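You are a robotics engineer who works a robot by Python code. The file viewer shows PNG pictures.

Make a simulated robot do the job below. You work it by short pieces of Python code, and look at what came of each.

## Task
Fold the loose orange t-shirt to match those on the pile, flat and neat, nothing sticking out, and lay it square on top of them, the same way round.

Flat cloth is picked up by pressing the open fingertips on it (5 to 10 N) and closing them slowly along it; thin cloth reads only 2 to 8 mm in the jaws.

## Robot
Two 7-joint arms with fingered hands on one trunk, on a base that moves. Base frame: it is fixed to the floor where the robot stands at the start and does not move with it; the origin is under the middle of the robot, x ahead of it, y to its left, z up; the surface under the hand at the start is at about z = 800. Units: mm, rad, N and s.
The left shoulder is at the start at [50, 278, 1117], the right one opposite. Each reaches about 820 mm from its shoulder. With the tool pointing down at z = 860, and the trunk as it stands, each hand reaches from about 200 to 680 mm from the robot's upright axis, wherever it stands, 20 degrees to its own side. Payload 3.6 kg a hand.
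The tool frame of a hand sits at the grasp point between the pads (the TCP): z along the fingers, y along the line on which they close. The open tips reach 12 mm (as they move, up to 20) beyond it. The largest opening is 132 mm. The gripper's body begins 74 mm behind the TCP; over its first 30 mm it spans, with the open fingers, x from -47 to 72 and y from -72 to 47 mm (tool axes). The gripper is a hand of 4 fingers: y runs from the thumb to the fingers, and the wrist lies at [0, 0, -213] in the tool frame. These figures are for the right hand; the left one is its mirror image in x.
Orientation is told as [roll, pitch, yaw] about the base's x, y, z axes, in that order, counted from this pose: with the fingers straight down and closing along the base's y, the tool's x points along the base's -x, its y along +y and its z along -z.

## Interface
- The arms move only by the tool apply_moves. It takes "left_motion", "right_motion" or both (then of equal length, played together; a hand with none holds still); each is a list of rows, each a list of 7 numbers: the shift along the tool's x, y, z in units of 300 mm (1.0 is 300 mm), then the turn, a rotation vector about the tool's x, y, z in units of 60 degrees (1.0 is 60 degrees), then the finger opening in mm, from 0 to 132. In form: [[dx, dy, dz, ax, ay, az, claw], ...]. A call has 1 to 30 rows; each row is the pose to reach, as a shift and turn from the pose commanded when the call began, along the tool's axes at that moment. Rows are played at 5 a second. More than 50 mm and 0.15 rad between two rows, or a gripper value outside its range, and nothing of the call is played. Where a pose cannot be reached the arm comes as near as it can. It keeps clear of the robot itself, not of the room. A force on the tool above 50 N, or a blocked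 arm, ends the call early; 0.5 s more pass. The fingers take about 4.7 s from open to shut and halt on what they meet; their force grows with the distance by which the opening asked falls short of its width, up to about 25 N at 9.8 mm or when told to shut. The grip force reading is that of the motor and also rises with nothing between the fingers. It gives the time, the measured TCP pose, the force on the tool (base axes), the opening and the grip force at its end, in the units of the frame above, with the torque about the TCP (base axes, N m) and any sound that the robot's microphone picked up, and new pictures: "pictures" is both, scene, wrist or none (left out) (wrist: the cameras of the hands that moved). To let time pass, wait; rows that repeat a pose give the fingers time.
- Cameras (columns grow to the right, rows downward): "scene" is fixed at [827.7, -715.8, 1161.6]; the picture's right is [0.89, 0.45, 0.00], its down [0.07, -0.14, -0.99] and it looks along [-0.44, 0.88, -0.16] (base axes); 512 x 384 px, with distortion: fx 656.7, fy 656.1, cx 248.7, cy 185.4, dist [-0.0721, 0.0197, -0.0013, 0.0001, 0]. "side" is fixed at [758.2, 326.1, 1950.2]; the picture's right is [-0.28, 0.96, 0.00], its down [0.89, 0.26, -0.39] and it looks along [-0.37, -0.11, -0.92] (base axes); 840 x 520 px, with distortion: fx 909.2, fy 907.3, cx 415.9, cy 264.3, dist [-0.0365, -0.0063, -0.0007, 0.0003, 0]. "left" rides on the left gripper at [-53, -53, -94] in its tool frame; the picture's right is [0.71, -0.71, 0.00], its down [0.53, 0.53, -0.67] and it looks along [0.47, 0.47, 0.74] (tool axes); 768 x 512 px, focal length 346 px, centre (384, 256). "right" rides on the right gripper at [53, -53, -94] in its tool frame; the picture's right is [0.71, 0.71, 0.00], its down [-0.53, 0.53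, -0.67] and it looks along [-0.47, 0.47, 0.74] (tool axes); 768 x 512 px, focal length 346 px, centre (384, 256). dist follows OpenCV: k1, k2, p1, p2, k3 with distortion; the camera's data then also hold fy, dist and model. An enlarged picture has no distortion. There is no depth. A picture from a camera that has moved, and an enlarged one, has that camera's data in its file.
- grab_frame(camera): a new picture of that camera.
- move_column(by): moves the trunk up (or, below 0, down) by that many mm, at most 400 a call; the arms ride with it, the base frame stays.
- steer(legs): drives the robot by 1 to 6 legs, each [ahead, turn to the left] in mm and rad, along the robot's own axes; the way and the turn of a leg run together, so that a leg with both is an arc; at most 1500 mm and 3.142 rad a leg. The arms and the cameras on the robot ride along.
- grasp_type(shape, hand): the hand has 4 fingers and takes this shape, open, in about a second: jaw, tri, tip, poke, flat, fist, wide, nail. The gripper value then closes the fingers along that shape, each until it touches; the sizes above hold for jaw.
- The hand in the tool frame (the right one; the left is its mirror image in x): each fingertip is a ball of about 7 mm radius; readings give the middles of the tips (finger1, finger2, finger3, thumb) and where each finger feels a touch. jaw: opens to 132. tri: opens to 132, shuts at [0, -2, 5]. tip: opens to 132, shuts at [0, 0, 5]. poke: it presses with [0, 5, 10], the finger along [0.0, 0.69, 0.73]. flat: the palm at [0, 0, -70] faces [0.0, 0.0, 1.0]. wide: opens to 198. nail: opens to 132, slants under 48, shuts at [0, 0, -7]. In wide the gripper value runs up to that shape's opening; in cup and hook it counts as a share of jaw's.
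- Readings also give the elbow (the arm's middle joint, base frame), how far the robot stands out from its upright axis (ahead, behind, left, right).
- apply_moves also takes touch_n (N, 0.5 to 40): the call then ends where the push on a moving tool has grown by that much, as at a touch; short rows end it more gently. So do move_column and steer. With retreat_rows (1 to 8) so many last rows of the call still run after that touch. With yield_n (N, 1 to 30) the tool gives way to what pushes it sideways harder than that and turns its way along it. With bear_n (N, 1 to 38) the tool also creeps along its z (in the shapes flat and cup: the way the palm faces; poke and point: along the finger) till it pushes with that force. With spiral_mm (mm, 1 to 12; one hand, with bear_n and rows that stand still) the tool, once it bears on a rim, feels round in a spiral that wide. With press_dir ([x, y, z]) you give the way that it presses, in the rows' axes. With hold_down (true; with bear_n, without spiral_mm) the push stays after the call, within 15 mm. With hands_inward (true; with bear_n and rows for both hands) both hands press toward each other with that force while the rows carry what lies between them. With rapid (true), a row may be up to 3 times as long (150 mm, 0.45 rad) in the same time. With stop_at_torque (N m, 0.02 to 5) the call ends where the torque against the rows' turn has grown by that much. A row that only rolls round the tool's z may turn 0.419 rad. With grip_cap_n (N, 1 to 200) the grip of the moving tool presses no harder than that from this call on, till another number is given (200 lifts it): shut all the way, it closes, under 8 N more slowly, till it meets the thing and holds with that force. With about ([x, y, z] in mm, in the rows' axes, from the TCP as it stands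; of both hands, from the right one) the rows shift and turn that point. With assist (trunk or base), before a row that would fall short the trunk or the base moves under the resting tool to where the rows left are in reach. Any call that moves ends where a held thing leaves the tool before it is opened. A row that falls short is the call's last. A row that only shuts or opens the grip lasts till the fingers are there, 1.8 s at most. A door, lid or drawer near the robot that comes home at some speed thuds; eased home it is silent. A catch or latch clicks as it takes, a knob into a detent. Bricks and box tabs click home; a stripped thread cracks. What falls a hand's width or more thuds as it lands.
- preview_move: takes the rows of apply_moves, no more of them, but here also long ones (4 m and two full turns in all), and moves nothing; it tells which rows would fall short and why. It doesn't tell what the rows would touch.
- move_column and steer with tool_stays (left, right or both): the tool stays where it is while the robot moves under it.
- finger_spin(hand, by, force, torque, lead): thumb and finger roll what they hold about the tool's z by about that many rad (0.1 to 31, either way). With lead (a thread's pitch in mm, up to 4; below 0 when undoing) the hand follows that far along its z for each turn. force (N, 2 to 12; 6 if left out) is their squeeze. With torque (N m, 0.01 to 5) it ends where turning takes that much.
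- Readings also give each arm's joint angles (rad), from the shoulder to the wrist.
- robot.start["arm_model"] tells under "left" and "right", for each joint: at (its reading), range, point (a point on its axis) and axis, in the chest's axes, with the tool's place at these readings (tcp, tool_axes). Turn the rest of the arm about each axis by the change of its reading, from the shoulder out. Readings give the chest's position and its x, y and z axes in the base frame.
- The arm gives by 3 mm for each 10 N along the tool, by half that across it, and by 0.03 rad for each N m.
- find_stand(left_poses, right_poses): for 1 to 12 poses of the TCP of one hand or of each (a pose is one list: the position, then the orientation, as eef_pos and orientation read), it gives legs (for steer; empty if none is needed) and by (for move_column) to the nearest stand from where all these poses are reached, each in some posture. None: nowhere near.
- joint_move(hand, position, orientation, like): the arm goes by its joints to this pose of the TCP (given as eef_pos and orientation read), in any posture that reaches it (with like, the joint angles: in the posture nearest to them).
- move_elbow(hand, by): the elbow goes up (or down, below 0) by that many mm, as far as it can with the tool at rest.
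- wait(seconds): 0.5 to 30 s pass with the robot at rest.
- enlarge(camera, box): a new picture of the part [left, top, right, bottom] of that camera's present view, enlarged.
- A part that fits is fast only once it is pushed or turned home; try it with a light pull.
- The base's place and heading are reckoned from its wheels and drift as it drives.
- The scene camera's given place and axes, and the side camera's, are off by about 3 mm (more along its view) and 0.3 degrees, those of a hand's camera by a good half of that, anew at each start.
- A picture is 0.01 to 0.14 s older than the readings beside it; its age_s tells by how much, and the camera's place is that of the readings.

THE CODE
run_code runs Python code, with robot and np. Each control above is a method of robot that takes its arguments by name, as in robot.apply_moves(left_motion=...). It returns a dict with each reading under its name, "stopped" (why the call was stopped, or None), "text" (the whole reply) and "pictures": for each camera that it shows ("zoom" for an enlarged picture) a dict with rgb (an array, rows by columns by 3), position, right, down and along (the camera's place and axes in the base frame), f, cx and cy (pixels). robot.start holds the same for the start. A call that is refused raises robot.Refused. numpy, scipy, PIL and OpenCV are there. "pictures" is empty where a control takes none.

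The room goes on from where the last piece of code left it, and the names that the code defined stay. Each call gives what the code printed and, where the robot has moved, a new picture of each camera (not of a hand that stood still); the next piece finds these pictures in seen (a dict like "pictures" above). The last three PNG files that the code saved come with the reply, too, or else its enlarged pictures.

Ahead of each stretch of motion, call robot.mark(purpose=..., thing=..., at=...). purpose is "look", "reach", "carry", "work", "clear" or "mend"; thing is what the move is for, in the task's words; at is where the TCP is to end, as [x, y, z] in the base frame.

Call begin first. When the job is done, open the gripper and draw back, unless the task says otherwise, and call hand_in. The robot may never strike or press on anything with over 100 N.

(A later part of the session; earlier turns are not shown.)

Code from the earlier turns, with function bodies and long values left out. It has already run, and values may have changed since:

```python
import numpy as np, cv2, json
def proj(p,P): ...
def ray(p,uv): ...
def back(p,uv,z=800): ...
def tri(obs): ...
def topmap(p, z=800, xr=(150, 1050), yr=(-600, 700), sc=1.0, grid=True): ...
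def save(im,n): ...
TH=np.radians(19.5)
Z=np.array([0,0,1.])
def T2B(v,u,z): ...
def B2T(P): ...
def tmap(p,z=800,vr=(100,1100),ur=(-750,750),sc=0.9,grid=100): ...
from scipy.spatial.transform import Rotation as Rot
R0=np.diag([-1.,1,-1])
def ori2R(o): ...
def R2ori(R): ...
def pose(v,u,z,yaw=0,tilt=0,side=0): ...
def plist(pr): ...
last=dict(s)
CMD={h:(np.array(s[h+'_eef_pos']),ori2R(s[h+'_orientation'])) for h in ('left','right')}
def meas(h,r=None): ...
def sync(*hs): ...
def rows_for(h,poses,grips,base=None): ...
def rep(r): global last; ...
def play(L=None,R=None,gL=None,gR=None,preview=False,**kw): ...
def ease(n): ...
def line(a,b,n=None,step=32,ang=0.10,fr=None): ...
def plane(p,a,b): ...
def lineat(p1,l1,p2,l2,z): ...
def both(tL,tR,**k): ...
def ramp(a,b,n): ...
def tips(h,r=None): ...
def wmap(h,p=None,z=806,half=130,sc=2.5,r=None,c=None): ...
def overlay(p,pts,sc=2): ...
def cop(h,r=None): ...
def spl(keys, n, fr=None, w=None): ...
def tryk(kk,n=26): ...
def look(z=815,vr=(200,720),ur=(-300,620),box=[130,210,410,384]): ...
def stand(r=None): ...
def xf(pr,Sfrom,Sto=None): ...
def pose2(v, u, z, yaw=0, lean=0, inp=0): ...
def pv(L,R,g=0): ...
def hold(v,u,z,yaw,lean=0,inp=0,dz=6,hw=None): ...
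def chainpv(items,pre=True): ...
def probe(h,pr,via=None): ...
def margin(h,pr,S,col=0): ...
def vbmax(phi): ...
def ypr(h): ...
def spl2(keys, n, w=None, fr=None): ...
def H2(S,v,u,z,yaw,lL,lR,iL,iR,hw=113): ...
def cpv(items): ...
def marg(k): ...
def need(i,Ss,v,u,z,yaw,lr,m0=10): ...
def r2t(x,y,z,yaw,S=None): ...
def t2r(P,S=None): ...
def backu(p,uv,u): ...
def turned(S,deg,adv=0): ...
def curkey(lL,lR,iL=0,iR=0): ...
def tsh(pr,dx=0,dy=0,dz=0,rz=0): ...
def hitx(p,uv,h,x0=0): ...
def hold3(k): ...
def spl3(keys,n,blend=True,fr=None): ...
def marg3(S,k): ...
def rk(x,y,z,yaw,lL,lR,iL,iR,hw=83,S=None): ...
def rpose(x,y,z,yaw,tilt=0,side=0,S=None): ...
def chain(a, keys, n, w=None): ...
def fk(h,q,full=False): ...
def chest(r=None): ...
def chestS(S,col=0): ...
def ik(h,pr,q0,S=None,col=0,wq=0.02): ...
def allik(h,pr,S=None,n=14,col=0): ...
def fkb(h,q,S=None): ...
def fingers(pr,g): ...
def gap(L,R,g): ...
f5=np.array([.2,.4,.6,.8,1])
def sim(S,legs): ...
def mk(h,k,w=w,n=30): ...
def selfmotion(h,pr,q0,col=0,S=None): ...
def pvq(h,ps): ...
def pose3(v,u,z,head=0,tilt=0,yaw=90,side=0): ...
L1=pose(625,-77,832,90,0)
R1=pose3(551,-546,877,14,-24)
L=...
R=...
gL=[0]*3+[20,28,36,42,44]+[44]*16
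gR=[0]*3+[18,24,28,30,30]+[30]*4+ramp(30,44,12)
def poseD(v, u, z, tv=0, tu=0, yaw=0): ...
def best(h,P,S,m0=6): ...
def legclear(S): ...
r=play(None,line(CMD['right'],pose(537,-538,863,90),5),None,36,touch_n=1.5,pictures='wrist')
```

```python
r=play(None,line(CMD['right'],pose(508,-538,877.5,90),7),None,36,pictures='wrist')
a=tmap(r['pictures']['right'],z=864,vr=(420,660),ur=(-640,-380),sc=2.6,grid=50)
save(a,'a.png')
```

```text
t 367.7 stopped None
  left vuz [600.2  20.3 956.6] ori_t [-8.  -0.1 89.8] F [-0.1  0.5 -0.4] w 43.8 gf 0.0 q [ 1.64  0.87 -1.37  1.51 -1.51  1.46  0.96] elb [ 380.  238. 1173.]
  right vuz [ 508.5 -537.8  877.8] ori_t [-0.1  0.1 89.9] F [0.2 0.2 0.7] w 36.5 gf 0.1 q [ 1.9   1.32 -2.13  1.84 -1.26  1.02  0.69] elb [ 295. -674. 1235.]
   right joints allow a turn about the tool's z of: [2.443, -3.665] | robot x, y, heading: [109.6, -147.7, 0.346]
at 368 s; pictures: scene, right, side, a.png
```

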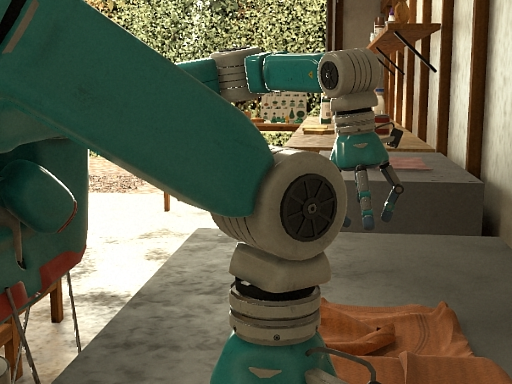

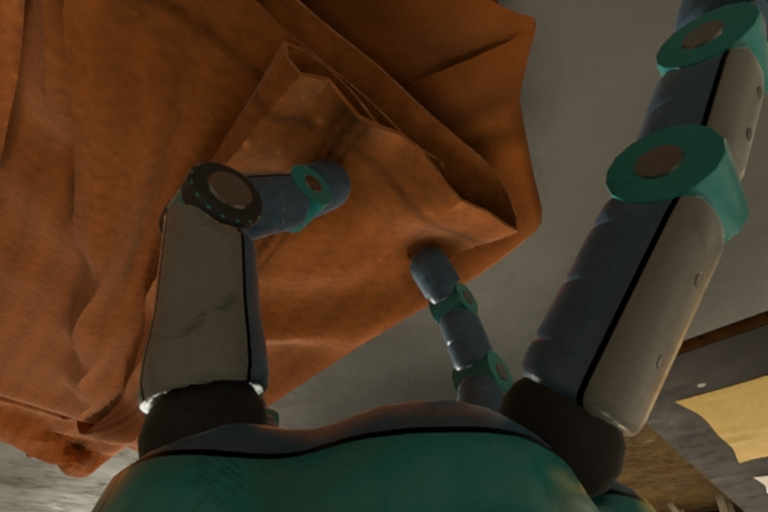

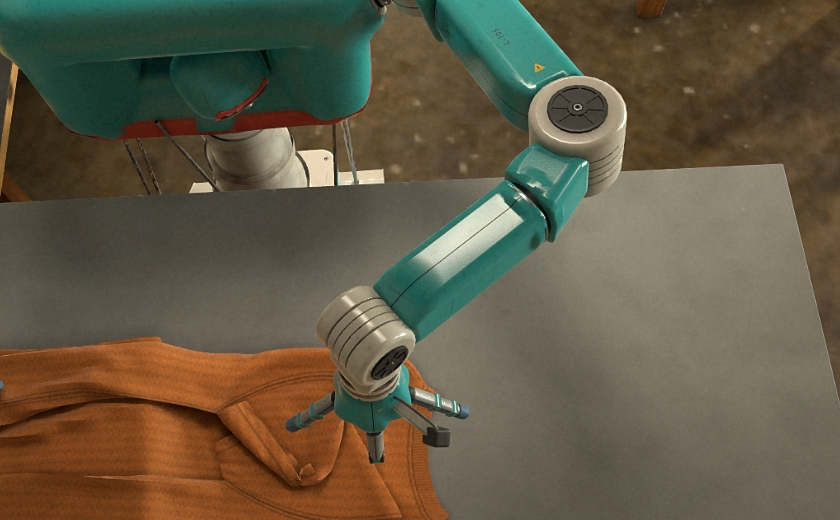

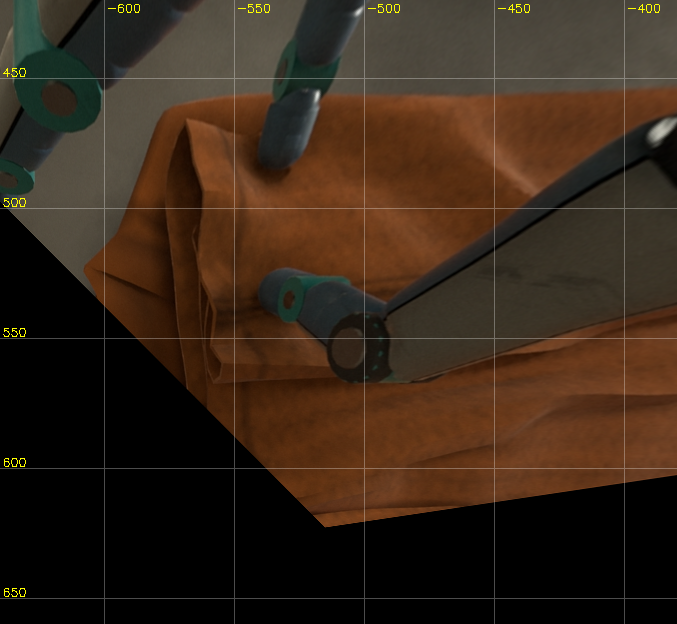

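```python
S=stand()
Rup=pose(508,-530,940,90)
for SA in ((38,-121,28),(38,-95,28),(32,-110,32),(44,-80,24)):
    for (tvR,tuR),(tvL,tuL) in (((7,0),(4,0)),((7,-4),(6,2))):
        Rp=[Rup,xf(poseD(690,0,960,20,-10,170),SA,S),xf(poseD(712,32,860,tvR+3,tuR,180),SA,S),xf(poseD(712,32,813,tvR,tuR,180),SA,S)]
        Lp=[pose(560,-60,975,60,8),xf(poseD(490,40,950,10,5,10),SA,S),xf(poseD(490,20,860,tvL+3,tuL,0),SA,S),xf(poseD(490,20,806,tvL,tuL,0),SA,S)]
        print(SA,tvR,tuR,tvL,tuL); pv(Lp,Rp,46)
```

```text
(38, -121, 28) 7 0 4 0
right hand would fall short: row 4 (row 4: the arm is stretched; short by 10.0 mm and 0.017 rad; the last pose is in reach with the trunk moved by -50.0 mm; with assist the robot looks for a place from which the rows are in reach)
(38, -121, 28) 7 -4 6 2
every row is in reach
(38, -95, 28) 7 0 4 0
every row is in reach
(38, -95, 28) 7 -4 6 2
every row is in reach
(32, -110, 32) 7 0 4 0
left hand would fall short: row 4 (row 4: the arm would meet the robot's body; short by 42.0 mm and 0.052 rad; the last pose is in reach with the trunk moved by -100.0 mm; with assist the robot looks for a place from which the rows are in reach)
(32, -110, 32) 7 -4 6 2
every row is in reach
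(44, -80, 24) 7 0 4 0
every row is in reach
(44, -80, 24) 7 -4 6 2
every row is in reach
at 368 s; pictures: scene, side
```

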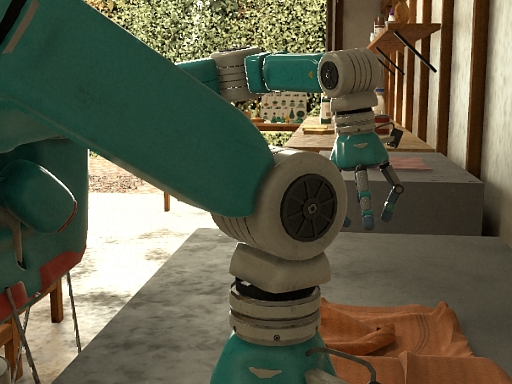

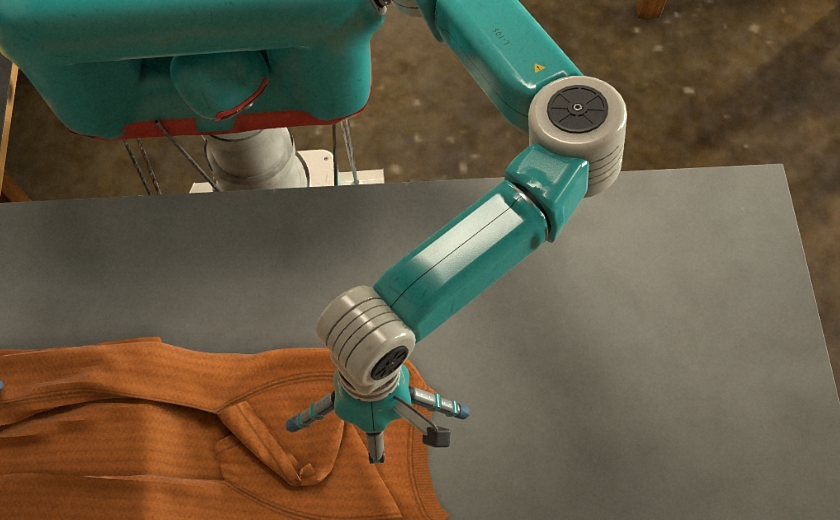

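```python
SA=(38,-95,28)
tR=xf(poseD(690,10,965,20,-8,180),SA,S); tL=xf(poseD(490,30,955,10,4,0),SA,S)
R=chain(CMD['right'],[pose(508,-536,915,90),pose(600,-450,975,125,12),tR],20); L=chain(CMD['left'],[pose(560,-100,975,40,8),tL],20)
legs=[[-160,-14],[0,49],[161,-7]]; sim(S,legs); print(gap(L,R,[46]*20)[-3:])
if pv(L,R,46):
    robot.mark(purpose='reach',thing='shoulders of the orange t-shirt',at=[float(x) for x in T2B(712,32,813)])
    r=play(L,R,ramp(44,46,20),[36]*3+ramp(36,46,17))
    r=robot.steer(legs=[[d,float(np.radians(a))] for d,a in legs]); rep(r); sync(); print(stand())
    pr=robot.grab_frame(camera='right')['pictures']['right']; pl=robot.grab_frame(camera='left')['pictures']['left']
    save(np.hstack([tmap(pl,z=812,vr=(420,790),ur=(-220,150),sc=2,grid=50),tmap(pr,z=816,vr=(420,790),ur=(-220,150),sc=2,grid=50)]),'a.png')
```

```text
end [ 37. -93.  28.] min corner u [-418. -504.] min v -397.0 rod margin 1
[69, 51, 39]
every row is in reach
t 372.4 stopped None
  left vuz [ 511.5 -274.8  950.9] ori_t [ -3.8  -9.6 -27.8] F [-0.1  0.1 -0.7] w 45.5 gf 0.0 q [ 1.77  0.21 -1.29  1.26 -1.54  1.42 -0.66] elb [ 405.   33. 1158.]
  right vuz [ 680.1 -385.3  965.3] ori_t [ -8.5  19.7 150.8] F [-0.6  0.2 -0.3] w 44.7 gf 0.1 q [ 1.93  0.84 -1.9   1.38 -1.38  1.03 -0.2 ] elb [ 380. -550. 1240.]
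   left joints allow a turn about the tool's z of: [2.269, -3.665] | right joints allow a turn about the tool's z of: [3.491, -2.793] | robot x, y, heading: [109.6, -147.7, 0.346]
t 377.7 stopped None
  left vuz [491.3  28.1 951.1] ori_t [-3.9 -9.9 -0.4] F [ 0.1  0.1 -0.5] w 45.5 gf 0.2 q [ 1.77  0.22 -1.3   1.27 -1.54  1.41 -0.66] elb [ 257.  254. 1159.]
  right vuz [691.7   7.  965.3] ori_t [ -8.5  20.  177.9] F [-0.6  0.1 -0.3] w 44.7 gf 0.1 q [ 1.93  0.84 -1.9   1.38 -1.39  1.03 -0.19] elb [ 500. -277. 1240.]
   robot x, y, heading: [66.0, -72.3, 0.821]
[ 38.08010249 -90.18423252  27.53983498]
at 378 s; pictures: scene, right, left, side, a.png
```

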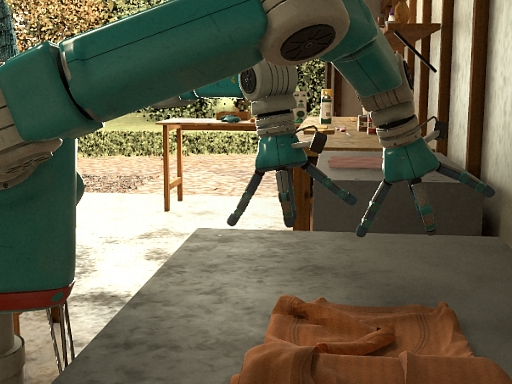

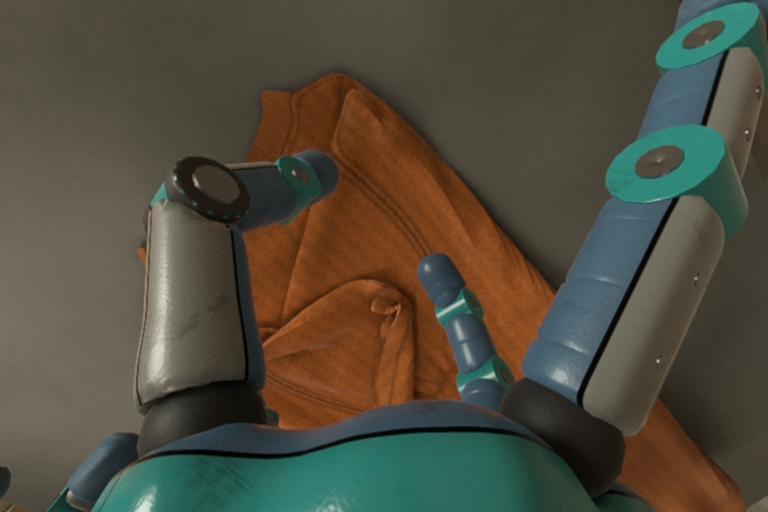

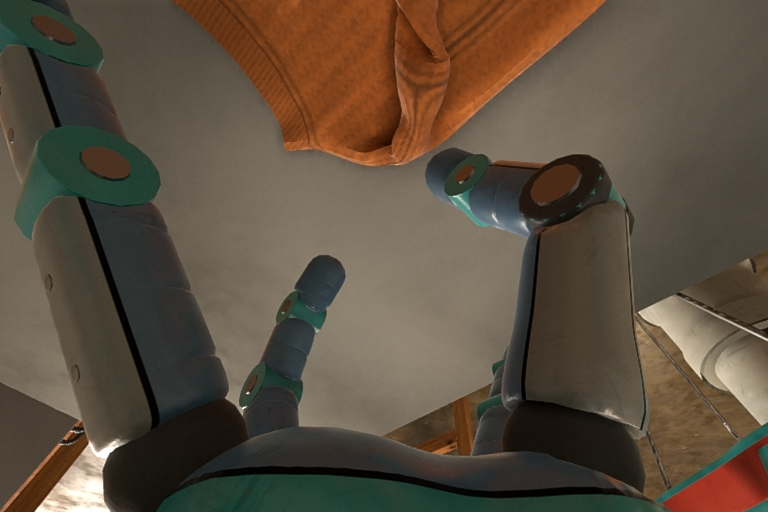

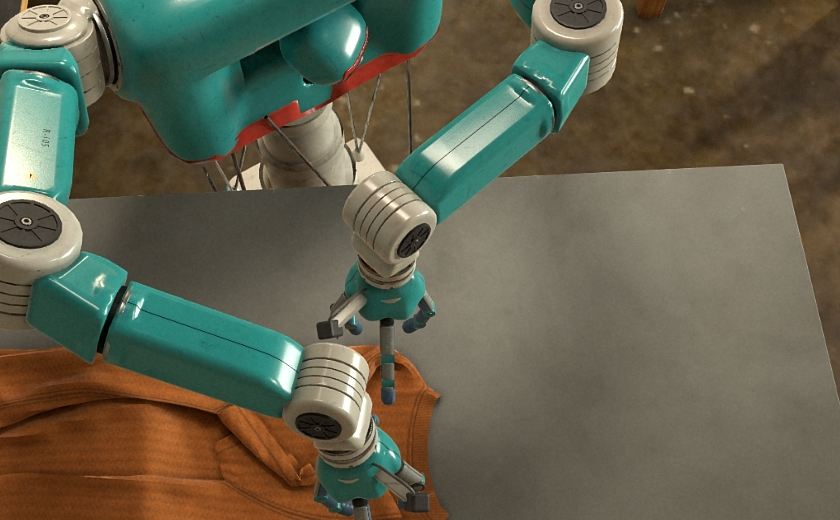

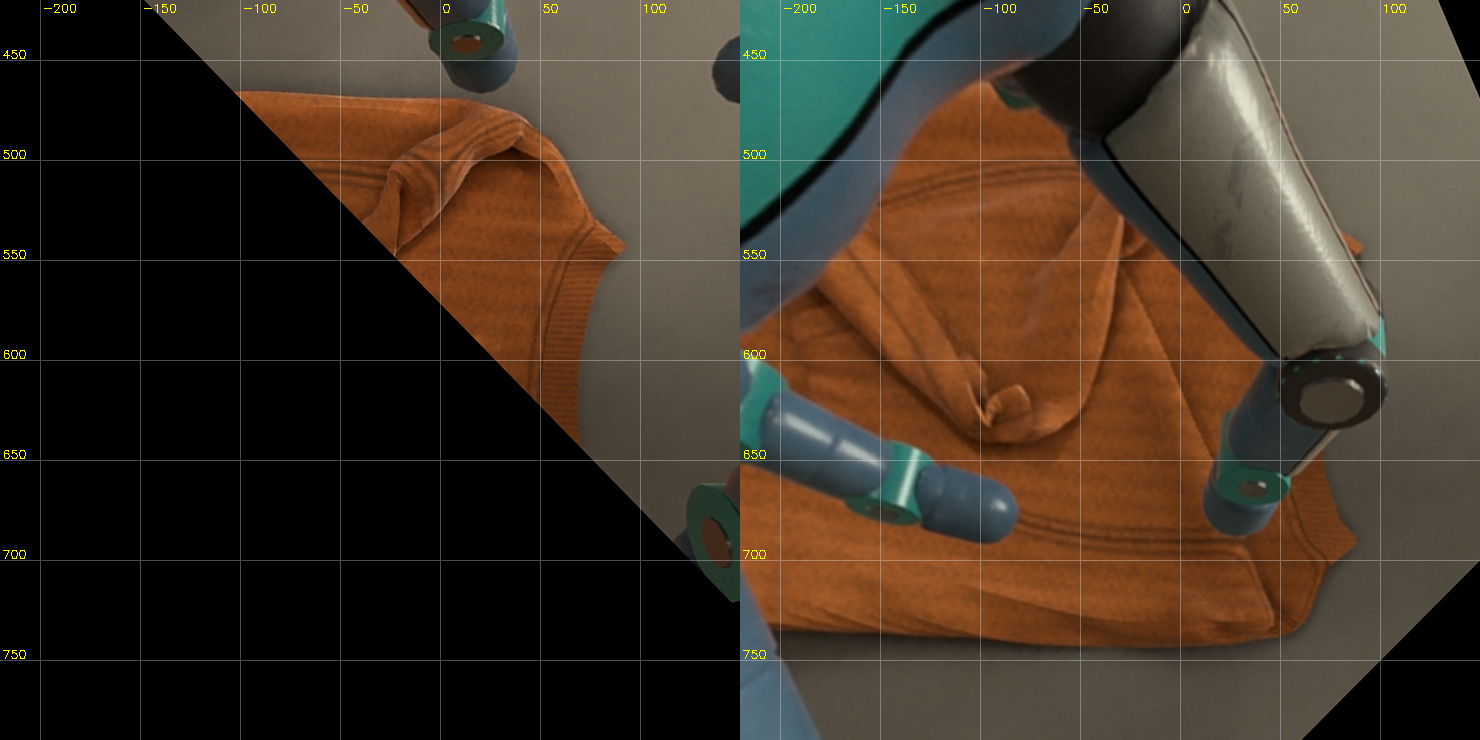

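```python
R=chain(CMD['right'],[poseD(711,26,875,9,-1,180),poseD(714,30,824,6,0,180)],9); L=chain(CMD['left'],[poseD(499,21,868,5,1,0),poseD(500,20,817,3,0,0)],9)
print(gap(L,R,[44]*9))
if pv(L,R,44):
    r=play(L,R,44,42,pictures='wrist')
    save(np.hstack([wmap('left',r['pictures']['left'],z=803,half=90,sc=3.5),wmap('right',r['pictures']['right'],z=810,half=90,sc=3.5)]),'w.png')
```

```text
[38, 36, 35, 35, 34, 35, 36, 37, 37]
every row is in reach
t 379.9 stopped None
  left vuz [500.5  19.4 816.5] ori_t [-0.1 -3.  -0.1] F [-0.3  0.  -0.4] w 43.8 gf 0.0 q [ 1.61 -0.03 -1.45  0.92 -1.59  1.34 -0.79] elb [ 266.  197. 1084.]
  right vuz [713.5  29.4 824. ] ori_t [-1.000e-01  6.100e+00 -1.799e+02] F [-0.4 -0.4 -0.1] w 42.0 gf 0.0 q [ 1.59  0.41 -1.81  0.56 -1.19  1.22 -0.66] elb [ 492. -172. 1104.]
   left joints allow a turn about the tool's z of: [2.094, -3.84] | right joints allow a turn about the tool's z of: [3.665, -2.269] | robot x, y, heading: [66.0, -72.3, 0.819]
at 380 s; pictures: scene, right, left, side, w.png
```

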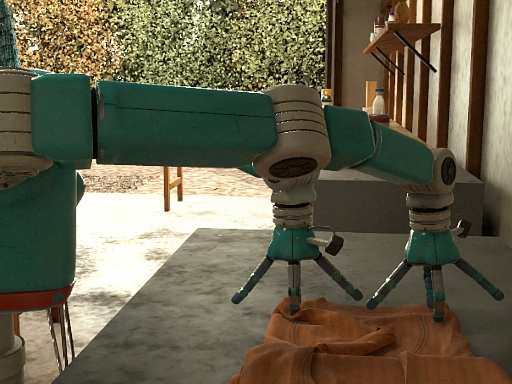

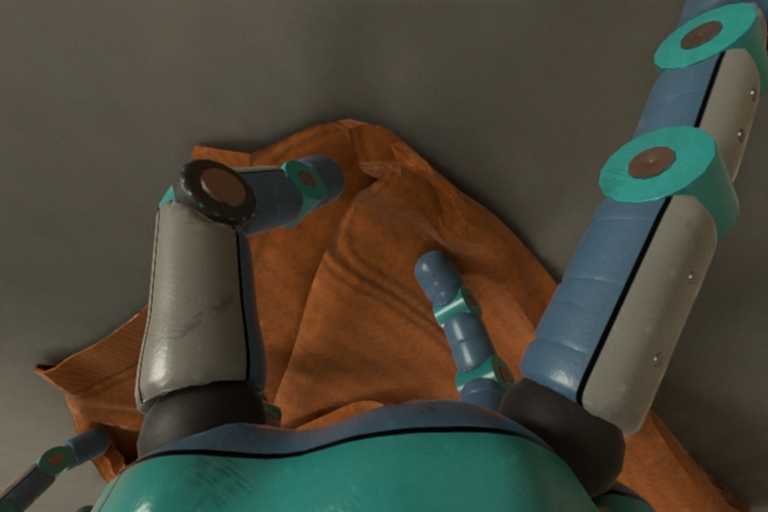

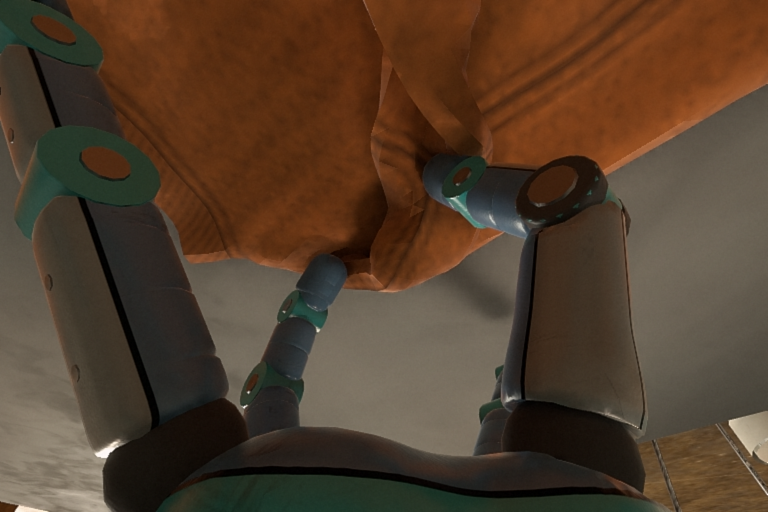

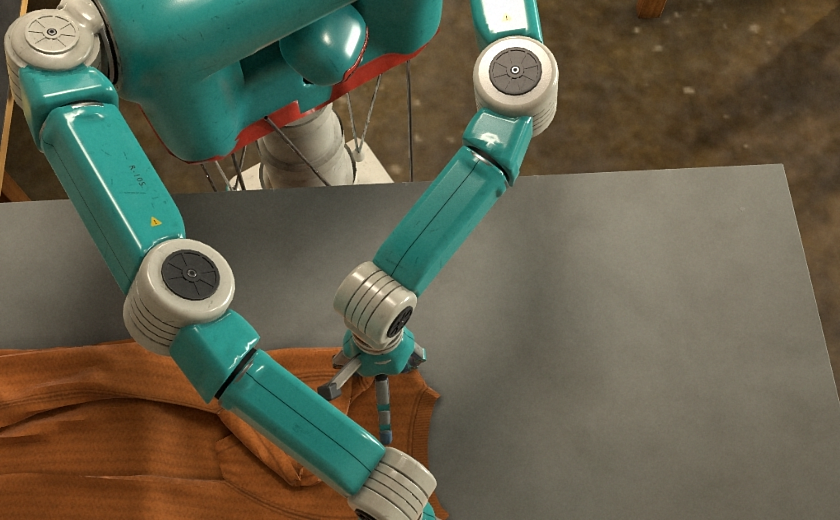

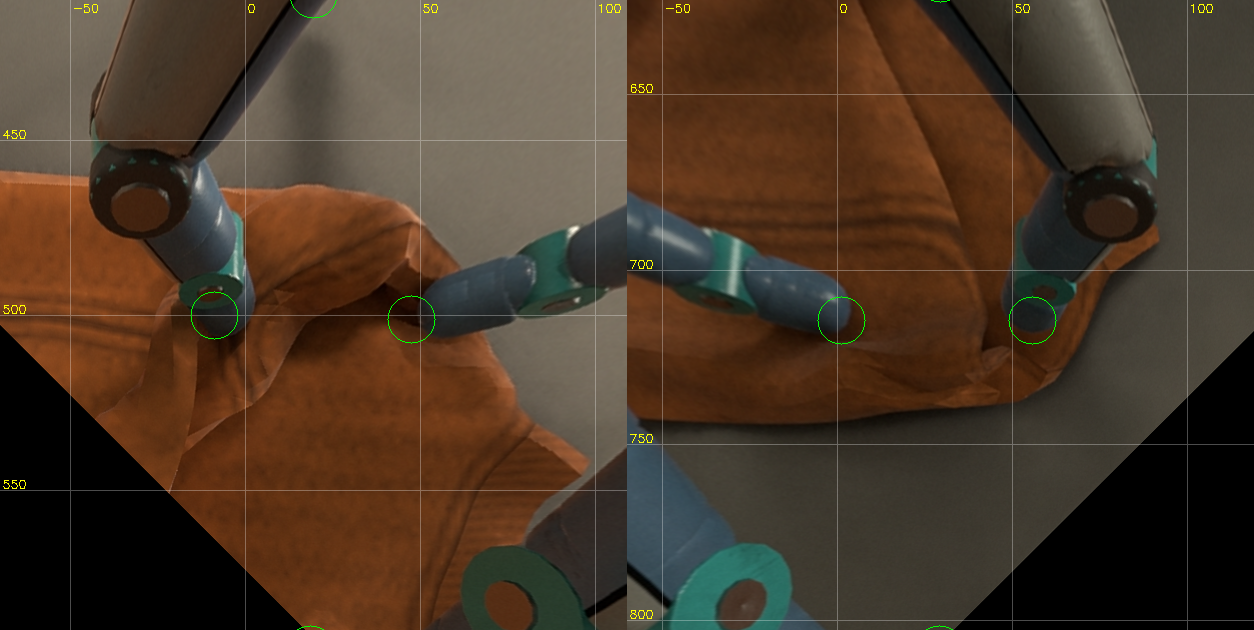

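```python
gL=[44]*4+ramp(44,0,11)+[0,0,0]; gR=[42]*4+ramp(42,0,11)+[0,0,0]
robot.mark(purpose='work',thing='shoulders of the orange t-shirt',at=[float(x) for x in T2B(714,30,815)])
r=play([CMD['left']]*len(gL),[CMD['right']]*len(gR),gL,gR,bear_n=7.5)
print(last['left_fingertips'],last['right_fingertips'])
zl=robot.enlarge(camera='left',box=[250,120,520,350])['pictures']['zoom']; zr=robot.enlarge(camera='right',box=[250,120,520,350])['pictures']['zoom']
save(np.clip((np.hstack([zl['rgb'],zr['rgb']])/255.)**0.7*255,0,255).astype(np.uint8),'a.png')
```

```text
t 387.3 stopped None
  left vuz [500.2  18.8 806.8] ori_t [-0.3 -3.  -0.1] F [-0.5 -1.8  8.6] w 14.5 gf 25.0 q [ 1.6  -0.04 -1.46  0.9  -1.6   1.33 -0.8 ] elb [ 265.  194. 1078.]
  right vuz [714.5  29.5 815.8] ori_t [  -0.3    5.8 -179.9] F [-1.  -1.1  7.3] w 14.8 gf 25.3 q [ 1.56  0.37 -1.8   0.49 -1.18  1.23 -0.7 ] elb [ 488. -165. 1093.]
   left joints allow a turn about the tool's z of: [2.094, -3.84] | right joints allow a turn about the tool's z of: [3.665, -2.269] | robot x, y, heading: [66.0, -72.3, 0.821]
[[-85.4, -0.4, 0.7], [0.3, 5.8, 1.3], [77.2, 0.1, 2.9], [0.2, -7.1, 1.9]] [[76.0, 0.1, 4.4], [0.9, 5.2, 1.2], [-90.3, -0.7, -3.8], [0.4, -8.5, 1.6]]
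at 387 s; pictures: scene, right, left, side, a.png
```

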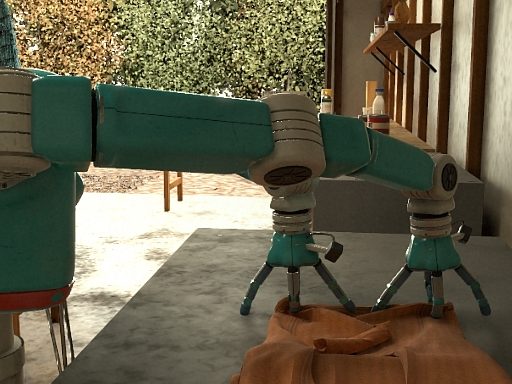

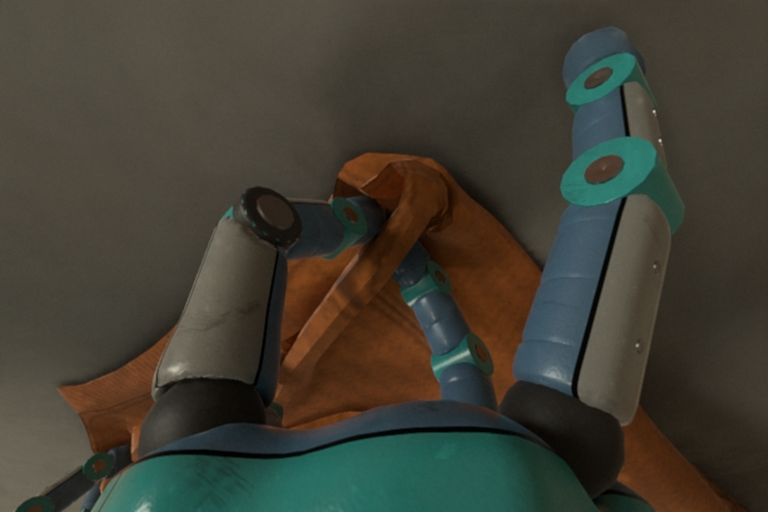

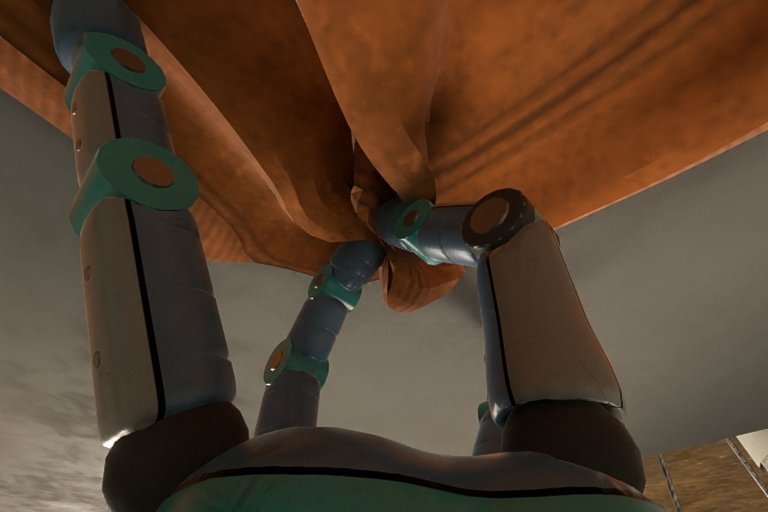

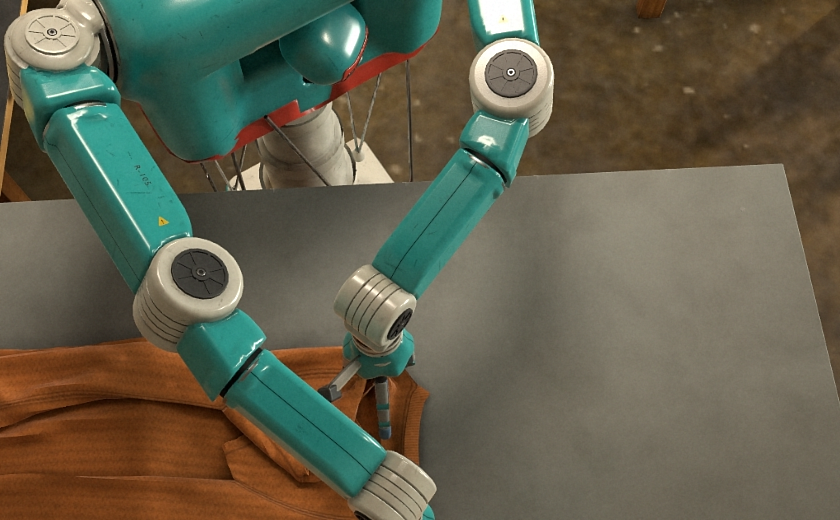

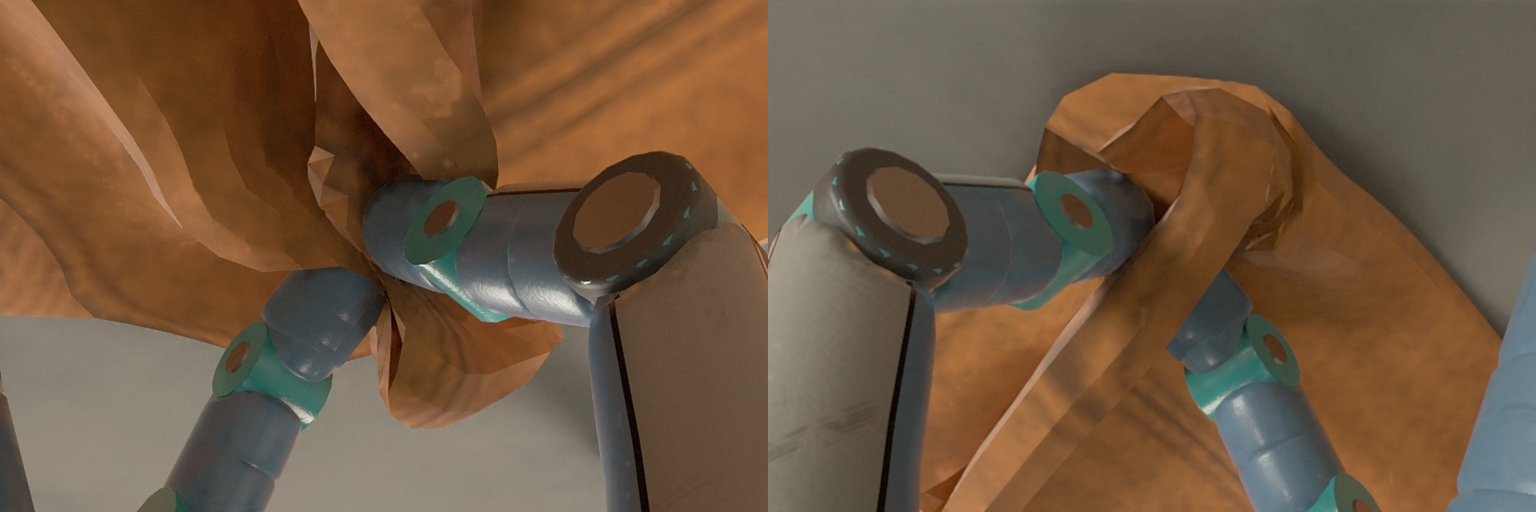

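```python
S=stand()
def HL(v,u,z,tv,tu,yaw=0): return poseD(v,u,z,tv,tu,yaw)
def HR(v,u,z,tv,tu,yaw=166): return poseD(v,u,z,tv,tu,yaw)
K1=(HL(498,-38,972,18,28),HR(712,-30,980,34,-16))
K2=(HL(497,-140,1078,12,36),HR(711,-136,1086,40,-10))
K3=(HL(495,-250,1118,5,35),HR(710,-248,1126,30,0))
K4=(HL(500,-455,985,5,50),HR(712,-490,955,42,3))
K5=HL(488,-505,925,10,20)
S1=sim(S,[[-80,0]]); S2=sim(S1,[[0,-15]]); S3=sim(S2,[[0,-18],[84,-4]]); S4=sim(S3,[[0,-11]]); S5=sim(S4,[[-34,-20]])
for nm,K,Ss in (('K1',K1,(S,S1,S2)),('K2',K2,(S2,turned(S2,-18),S3)),('K3',K3,(S3,S4)),('K4',K4,(S4,))):
    for s_ in Ss: print(nm,np.round(s_),round(margin('left',K[0],s_)),round(margin('right',K[1],s_)))
print(round(margin('left',K5,S5)))
seq=[(K1,S),(K1,S1),(K1,S2),(K2,S2),(K2,turned(S2,-18)),(K2,S3),(K3,S3),(K3,S4),(K4,S4)]
pv([xf(k[0],s_,S) for k,s_ in seq],[xf(k[1],s_,S) for k,s_ in seq],0)
```

```text
end [ -33. -127.   28.] min corner u [-202. -435.] min v -154.0 rod margin 5
end [ -37. -116.   13.] min corner u [-273. -433.] min v -234.0 rod margin 74
end [  46. -111.   -9.] min corner u [-366. -379.] min v -307.0 rod margin 24
end [  48. -102.  -20.] min corner u [-395. -280.] min v -262.0 rod margin 4
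end [ 27. -72. -40.] min corner u [-405. -212.] min v -304.0 rod margin -4
K1 [ 38. -90.  28.] 87 151
K1 [ -33. -127.   28.] 24 71
K1 [ -37. -116.   13.] 102 -1
K2 [ -37. -116.   13.] 46 40
K2 [ -38. -103.   -5.] 124 -42
K2 [  46. -111.   -9.] 217 6
K3 [  46. -111.   -9.] 125 -6
K3 [  48. -102.  -20.] 169 -69
K4 [  48. -102.  -20.] 70 18
20
right hand would fall short: row 5, 6, 8, 9 (row 5: the arm is stretched; short by 73.0 mm and 0.105 rad; another posture of the arm reaches the last pose; with assist the robot looks for a place from which the rows are in reach)
at 387 s; pictures: scene, side
```

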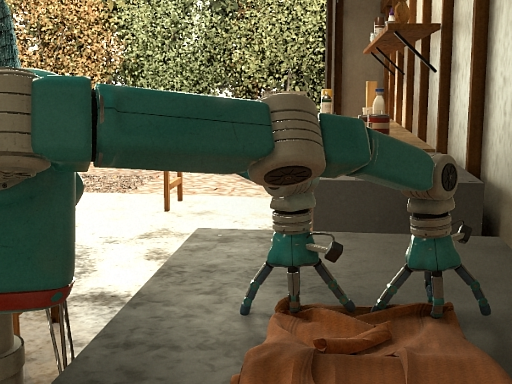

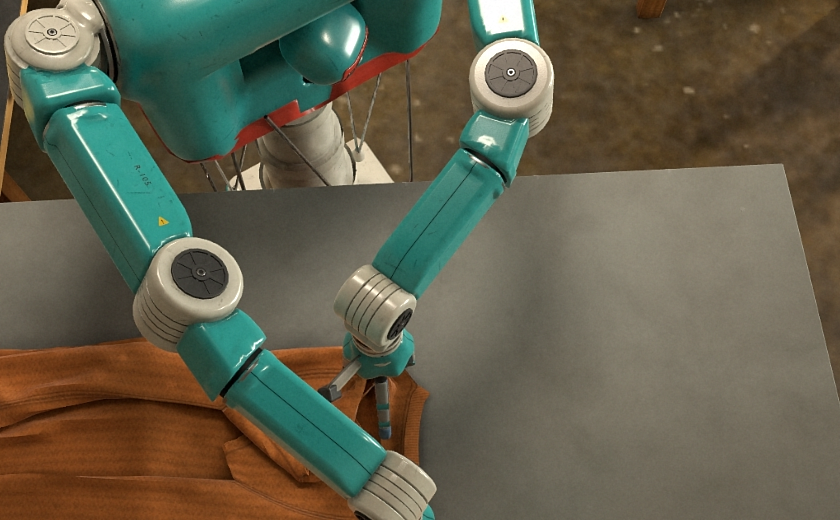

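```python
def best2(h,P,Ss,m0=12):
    o=None
    for tv in range(-10,66,3):
        for tu in range(-36,66,3):
            c=np.hypot(tv*(1.0 if h=='right' else 1.5),tu)
            if o is not None and c>=o[0]: continue
            if all(margin(h,poseD(*P,tv,tu),s_)>m0 for s_ in Ss): o=(c,tv,tu)
    return o and o[1:]
S1=sim(S,[[-80,0]]); S2=sim(S1,[[0,-10]]); S2b=turned(S2,-10); S3=sim(S2b,[[82,-10]]); S4=sim(S3,[[10,-11]]); S5=sim(S4,[[-40,0],[0,-26]])
for nm,PL,PR,Ss in (('K1',(498,-38,972),(712,-30,980),(S,S1,S2)),('K2',(497,-165,1090),(711,-160,1098),(S2,S2b,S3)),('K3',(495,-250,1118),(710,-248,1126),(S3,)),('K3b',(494,-345,1075),(710,-345,1083),(S3,S4)),('K4',(500,-470,965),(712,-495,945),(S4,)),('K4b',(500,-470,965),(712,-495,945),(S4,turned(S4,0,-40),S5))):
    print(nm,best2('left',PL,Ss),best2('right',PR,Ss))
print(best2('left',(488,-505,925),(S5,)))
```

```text
end [ -33. -127.   28.] min corner u [-202. -435.] min v -154.0 rod margin 5
end [ -36. -120.   18.] min corner u [-250. -434.] min v -209.0 rod margin 74
end [  44. -101.   -2.] min corner u [-329. -358.] min v -255.0 rod margin 24
end [ 55. -94. -13.] min corner u [-365. -304.] min v -239.0 rod margin 11
end [ 25. -67. -39.] min corner u [-397. -247.] min v -306.0 rod margin 0
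K1 (20, 18) (29, -18)
K2 (17, 39) (38, -9)
K3 (2, 18) (26, -3)
K3b (8, 39) (32, 0)
K4 (14, 57) (26, 12)
K4b None None
(2, 24)
at 387 s; pictures: none, as the robot has not moved
```

```python
K1=(HL(498,-38,972,20,19),HR(713,-30,980,30,-18))
L=chain(CMD['left'],[HL(500,14,862,6,3),K1[0]],13); R=chain(CMD['right'],[HR(714,24,872,12,-5,176),K1[1]],13)
print(gap(L,R,[0]*13))
if pv(L,R,0):
    robot.mark(purpose='work',thing='collar half of the orange t-shirt, folded onto the pile',at=[float(x) for x in T2B(712,-495,945)])
    r=play(L,R,0,0); print(last['left_fingertips'],last['right_fingertips'])
    z1=robot.enlarge(camera='scene',box=[210,170,510,384])['pictures']['zoom']; im=np.clip((z1['rgb']/255.)**0.7*255,0,255).astype(np.uint8); save(cv2.resize(im,None,fx=2,fy=2,interpolation=cv2.INTER_CUBIC),'z.png')
```

```text
[64, 65, 66, 68, 69, 70, 71, 71, 71, 71, 70, 70, 70]
every row is in reach
t 390.4 stopped None
  left vuz [499.5 -37.5 967.4] ori_t [-19.3 -19.5   3.2] F [ 2.1  0.2 -2.1] w 13.9 gf 25.2 q [ 1.72  0.23 -1.24  1.4  -1.64  1.15 -0.51] elb [ 256.  261. 1146.]
  right vuz [712.8 -29.  975.2] ori_t [-25.9  24.  160.5] F [-2.1 -0.5 -0.8] w 14.5 gf 24.4 q [ 1.96  1.04 -1.98  1.63 -1.68  0.78  0.25] elb [ 497. -339. 1251.]
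   left joints allow a turn about the tool's z of: [2.443, -3.491] | right joints allow a turn about the tool's z of: [2.793, -3.142] | robot x, y, heading: [66.0, -72.3, 0.821]
[[-85.4, -0.4, 0.7], [0.3, 5.8, 1.3], [75.9, 0.1, 3.8], [0.2, -7.1, 1.9]] [[76.0, 0.1, 4.4], [0.5, 5.0, 0.4], [-77.0, -0.2, 2.6], [-0.2, -9.1, 2.1]]
at 391 s; pictures: scene, right, left, side, z.png
```

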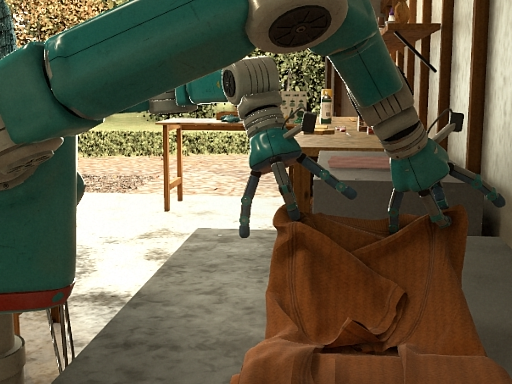

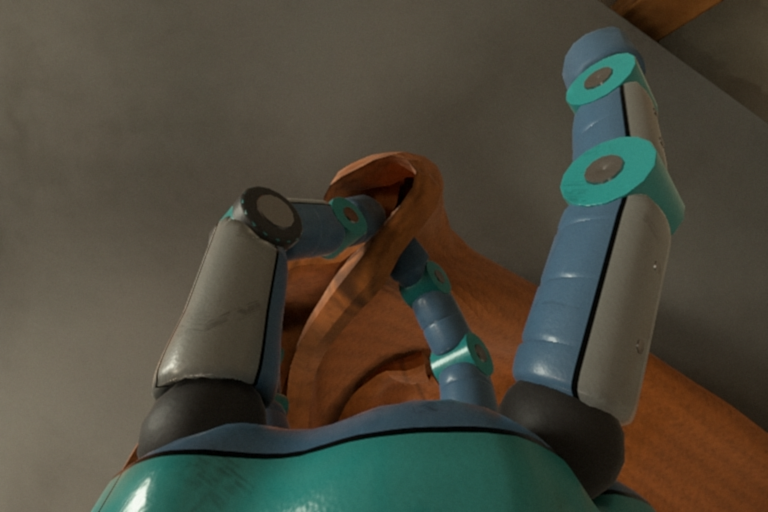

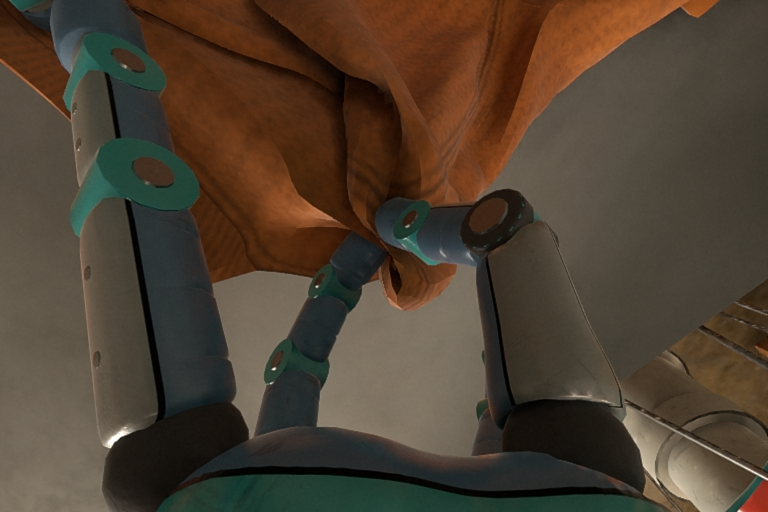

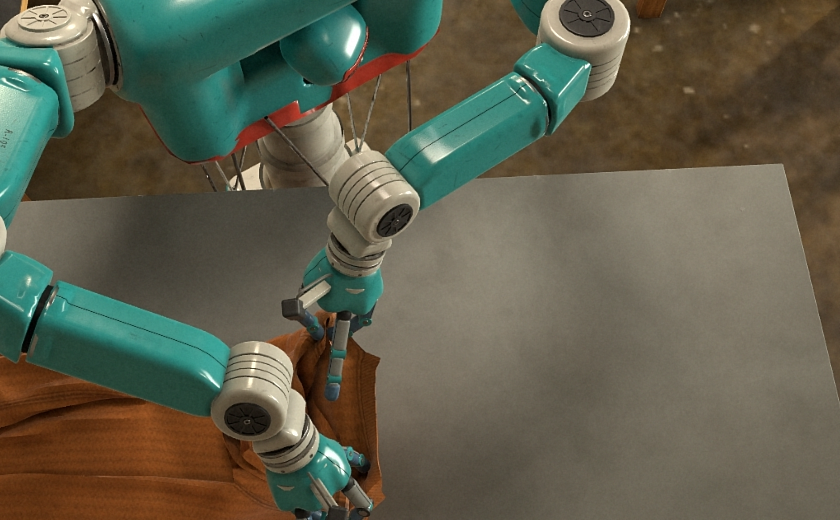

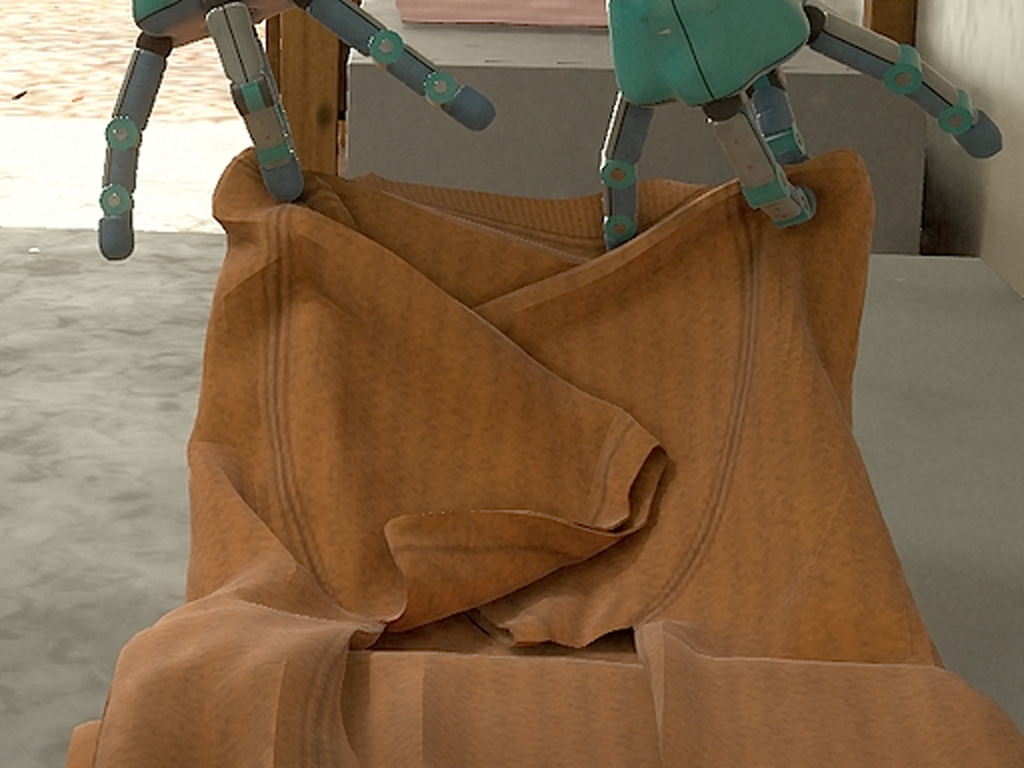

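```python
r=robot.steer(legs=[[-80,0],[0,float(np.radians(-10))]],tool_stays='both'); rep(r); sync(); print(stand())
K2=(HL(501,-165,1088,17,39),HR(709,-160,1096,39,-9,182))
L=chain(CMD['left'],[HL(501,-95,1040,18,30),K2[0]],10); R=chain(CMD['right'],[HR(709,-88,1048,35,-14,175),K2[1]],10)
if not r['stopped'] and pv(L,R,0):
    r=play(L,R,0,0)
    r=robot.steer(legs=[[0,float(np.radians(-10))],[82,float(np.radians(-10))]],tool_stays='both'); rep(r); sync(); print(stand())
    z1=robot.enlarge(camera='scene',box=[150,60,510,384])['pictures']['zoom']; im=np.clip((z1['rgb']/255.)**0.7*255,0,255).astype(np.uint8); save(cv2.resize(im,None,fx=2,fy=2,interpolation=cv2.INTER_CUBIC),'z.png')
```

```text
t 395.3 stopped None
  left vuz [501.9 -36.  967.2] ori_t [-19.4 -19.6   3.2] F [ 2.6  0.4 -1.7] w 13.9 gf 25.0 q [ 1.66  0.37 -1.23  1.26 -1.61  1.16 -0.65] elb [ 230.  240. 1140.]
  right vuz [716.1 -27.7 975.1] ori_t [-26.1  24.3 160.3] F [-2.2 -0.5  0. ] w 14.5 gf 25.0 q [ 1.77  0.5  -1.72  0.73 -1.35  0.87 -0.4 ] elb [ 396. -286. 1173.]
   robot x, y, heading: [8.3, -121.6, 0.653]
[ -32.76698971 -117.39580225   17.91414402]
every row is in reach
t 398.2 stopped None
  left vuz [ 501.9 -165.4 1087.2] ori_t [-40.1 -15.5   5.9] F [ 3.4 -0.6 -3.1] w 13.6 gf 24.7 q [ 1.81  0.14 -1.    0.93 -1.39  1.13 -0.74] elb [ 238.  157. 1170.]
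  right vuz [ 708.3 -160.1 1096. ] ori_t [ -9.1  39.  178.8] F [-2.8  0.9 -0.3] w 14.5 gf 25.3 q [ 2.01  0.93 -1.81  1.22 -1.52  0.99 -0.54] elb [ 375. -402. 1266.]
   left joints allow a turn about the tool's z of: [2.269, -3.84] | right joints allow a turn about the tool's z of: [3.491, -2.443] | robot x, y, heading: [8.3, -121.6, 0.653]
t 402.9 stopped None
  left vuz [ 502.5 -161.9 1087.5] ori_t [-40.2 -15.5   6.5] F [ 3.3 -0.4 -2.5] w 13.6 gf 25.3 q [ 1.69  0.7  -1.06  1.82 -1.63  1.08  0.02] elb [ 403.  250. 1183.]
  right vuz [ 708.4 -155.1 1096.3] ori_t [ -9.3  38.9 178.8] F [-2.   0.3  0.1] w 14.5 gf 25.0 q [ 2.06  0.58 -1.71  1.15 -1.47  0.96 -0.56] elb [ 370. -391. 1268.]
   robot x, y, heading: [76.2, -72.2, 0.315]
[ 47.72842638 -93.49479833  -1.45182945]
at 403 s; pictures: scene, right, left, side, z.png
```

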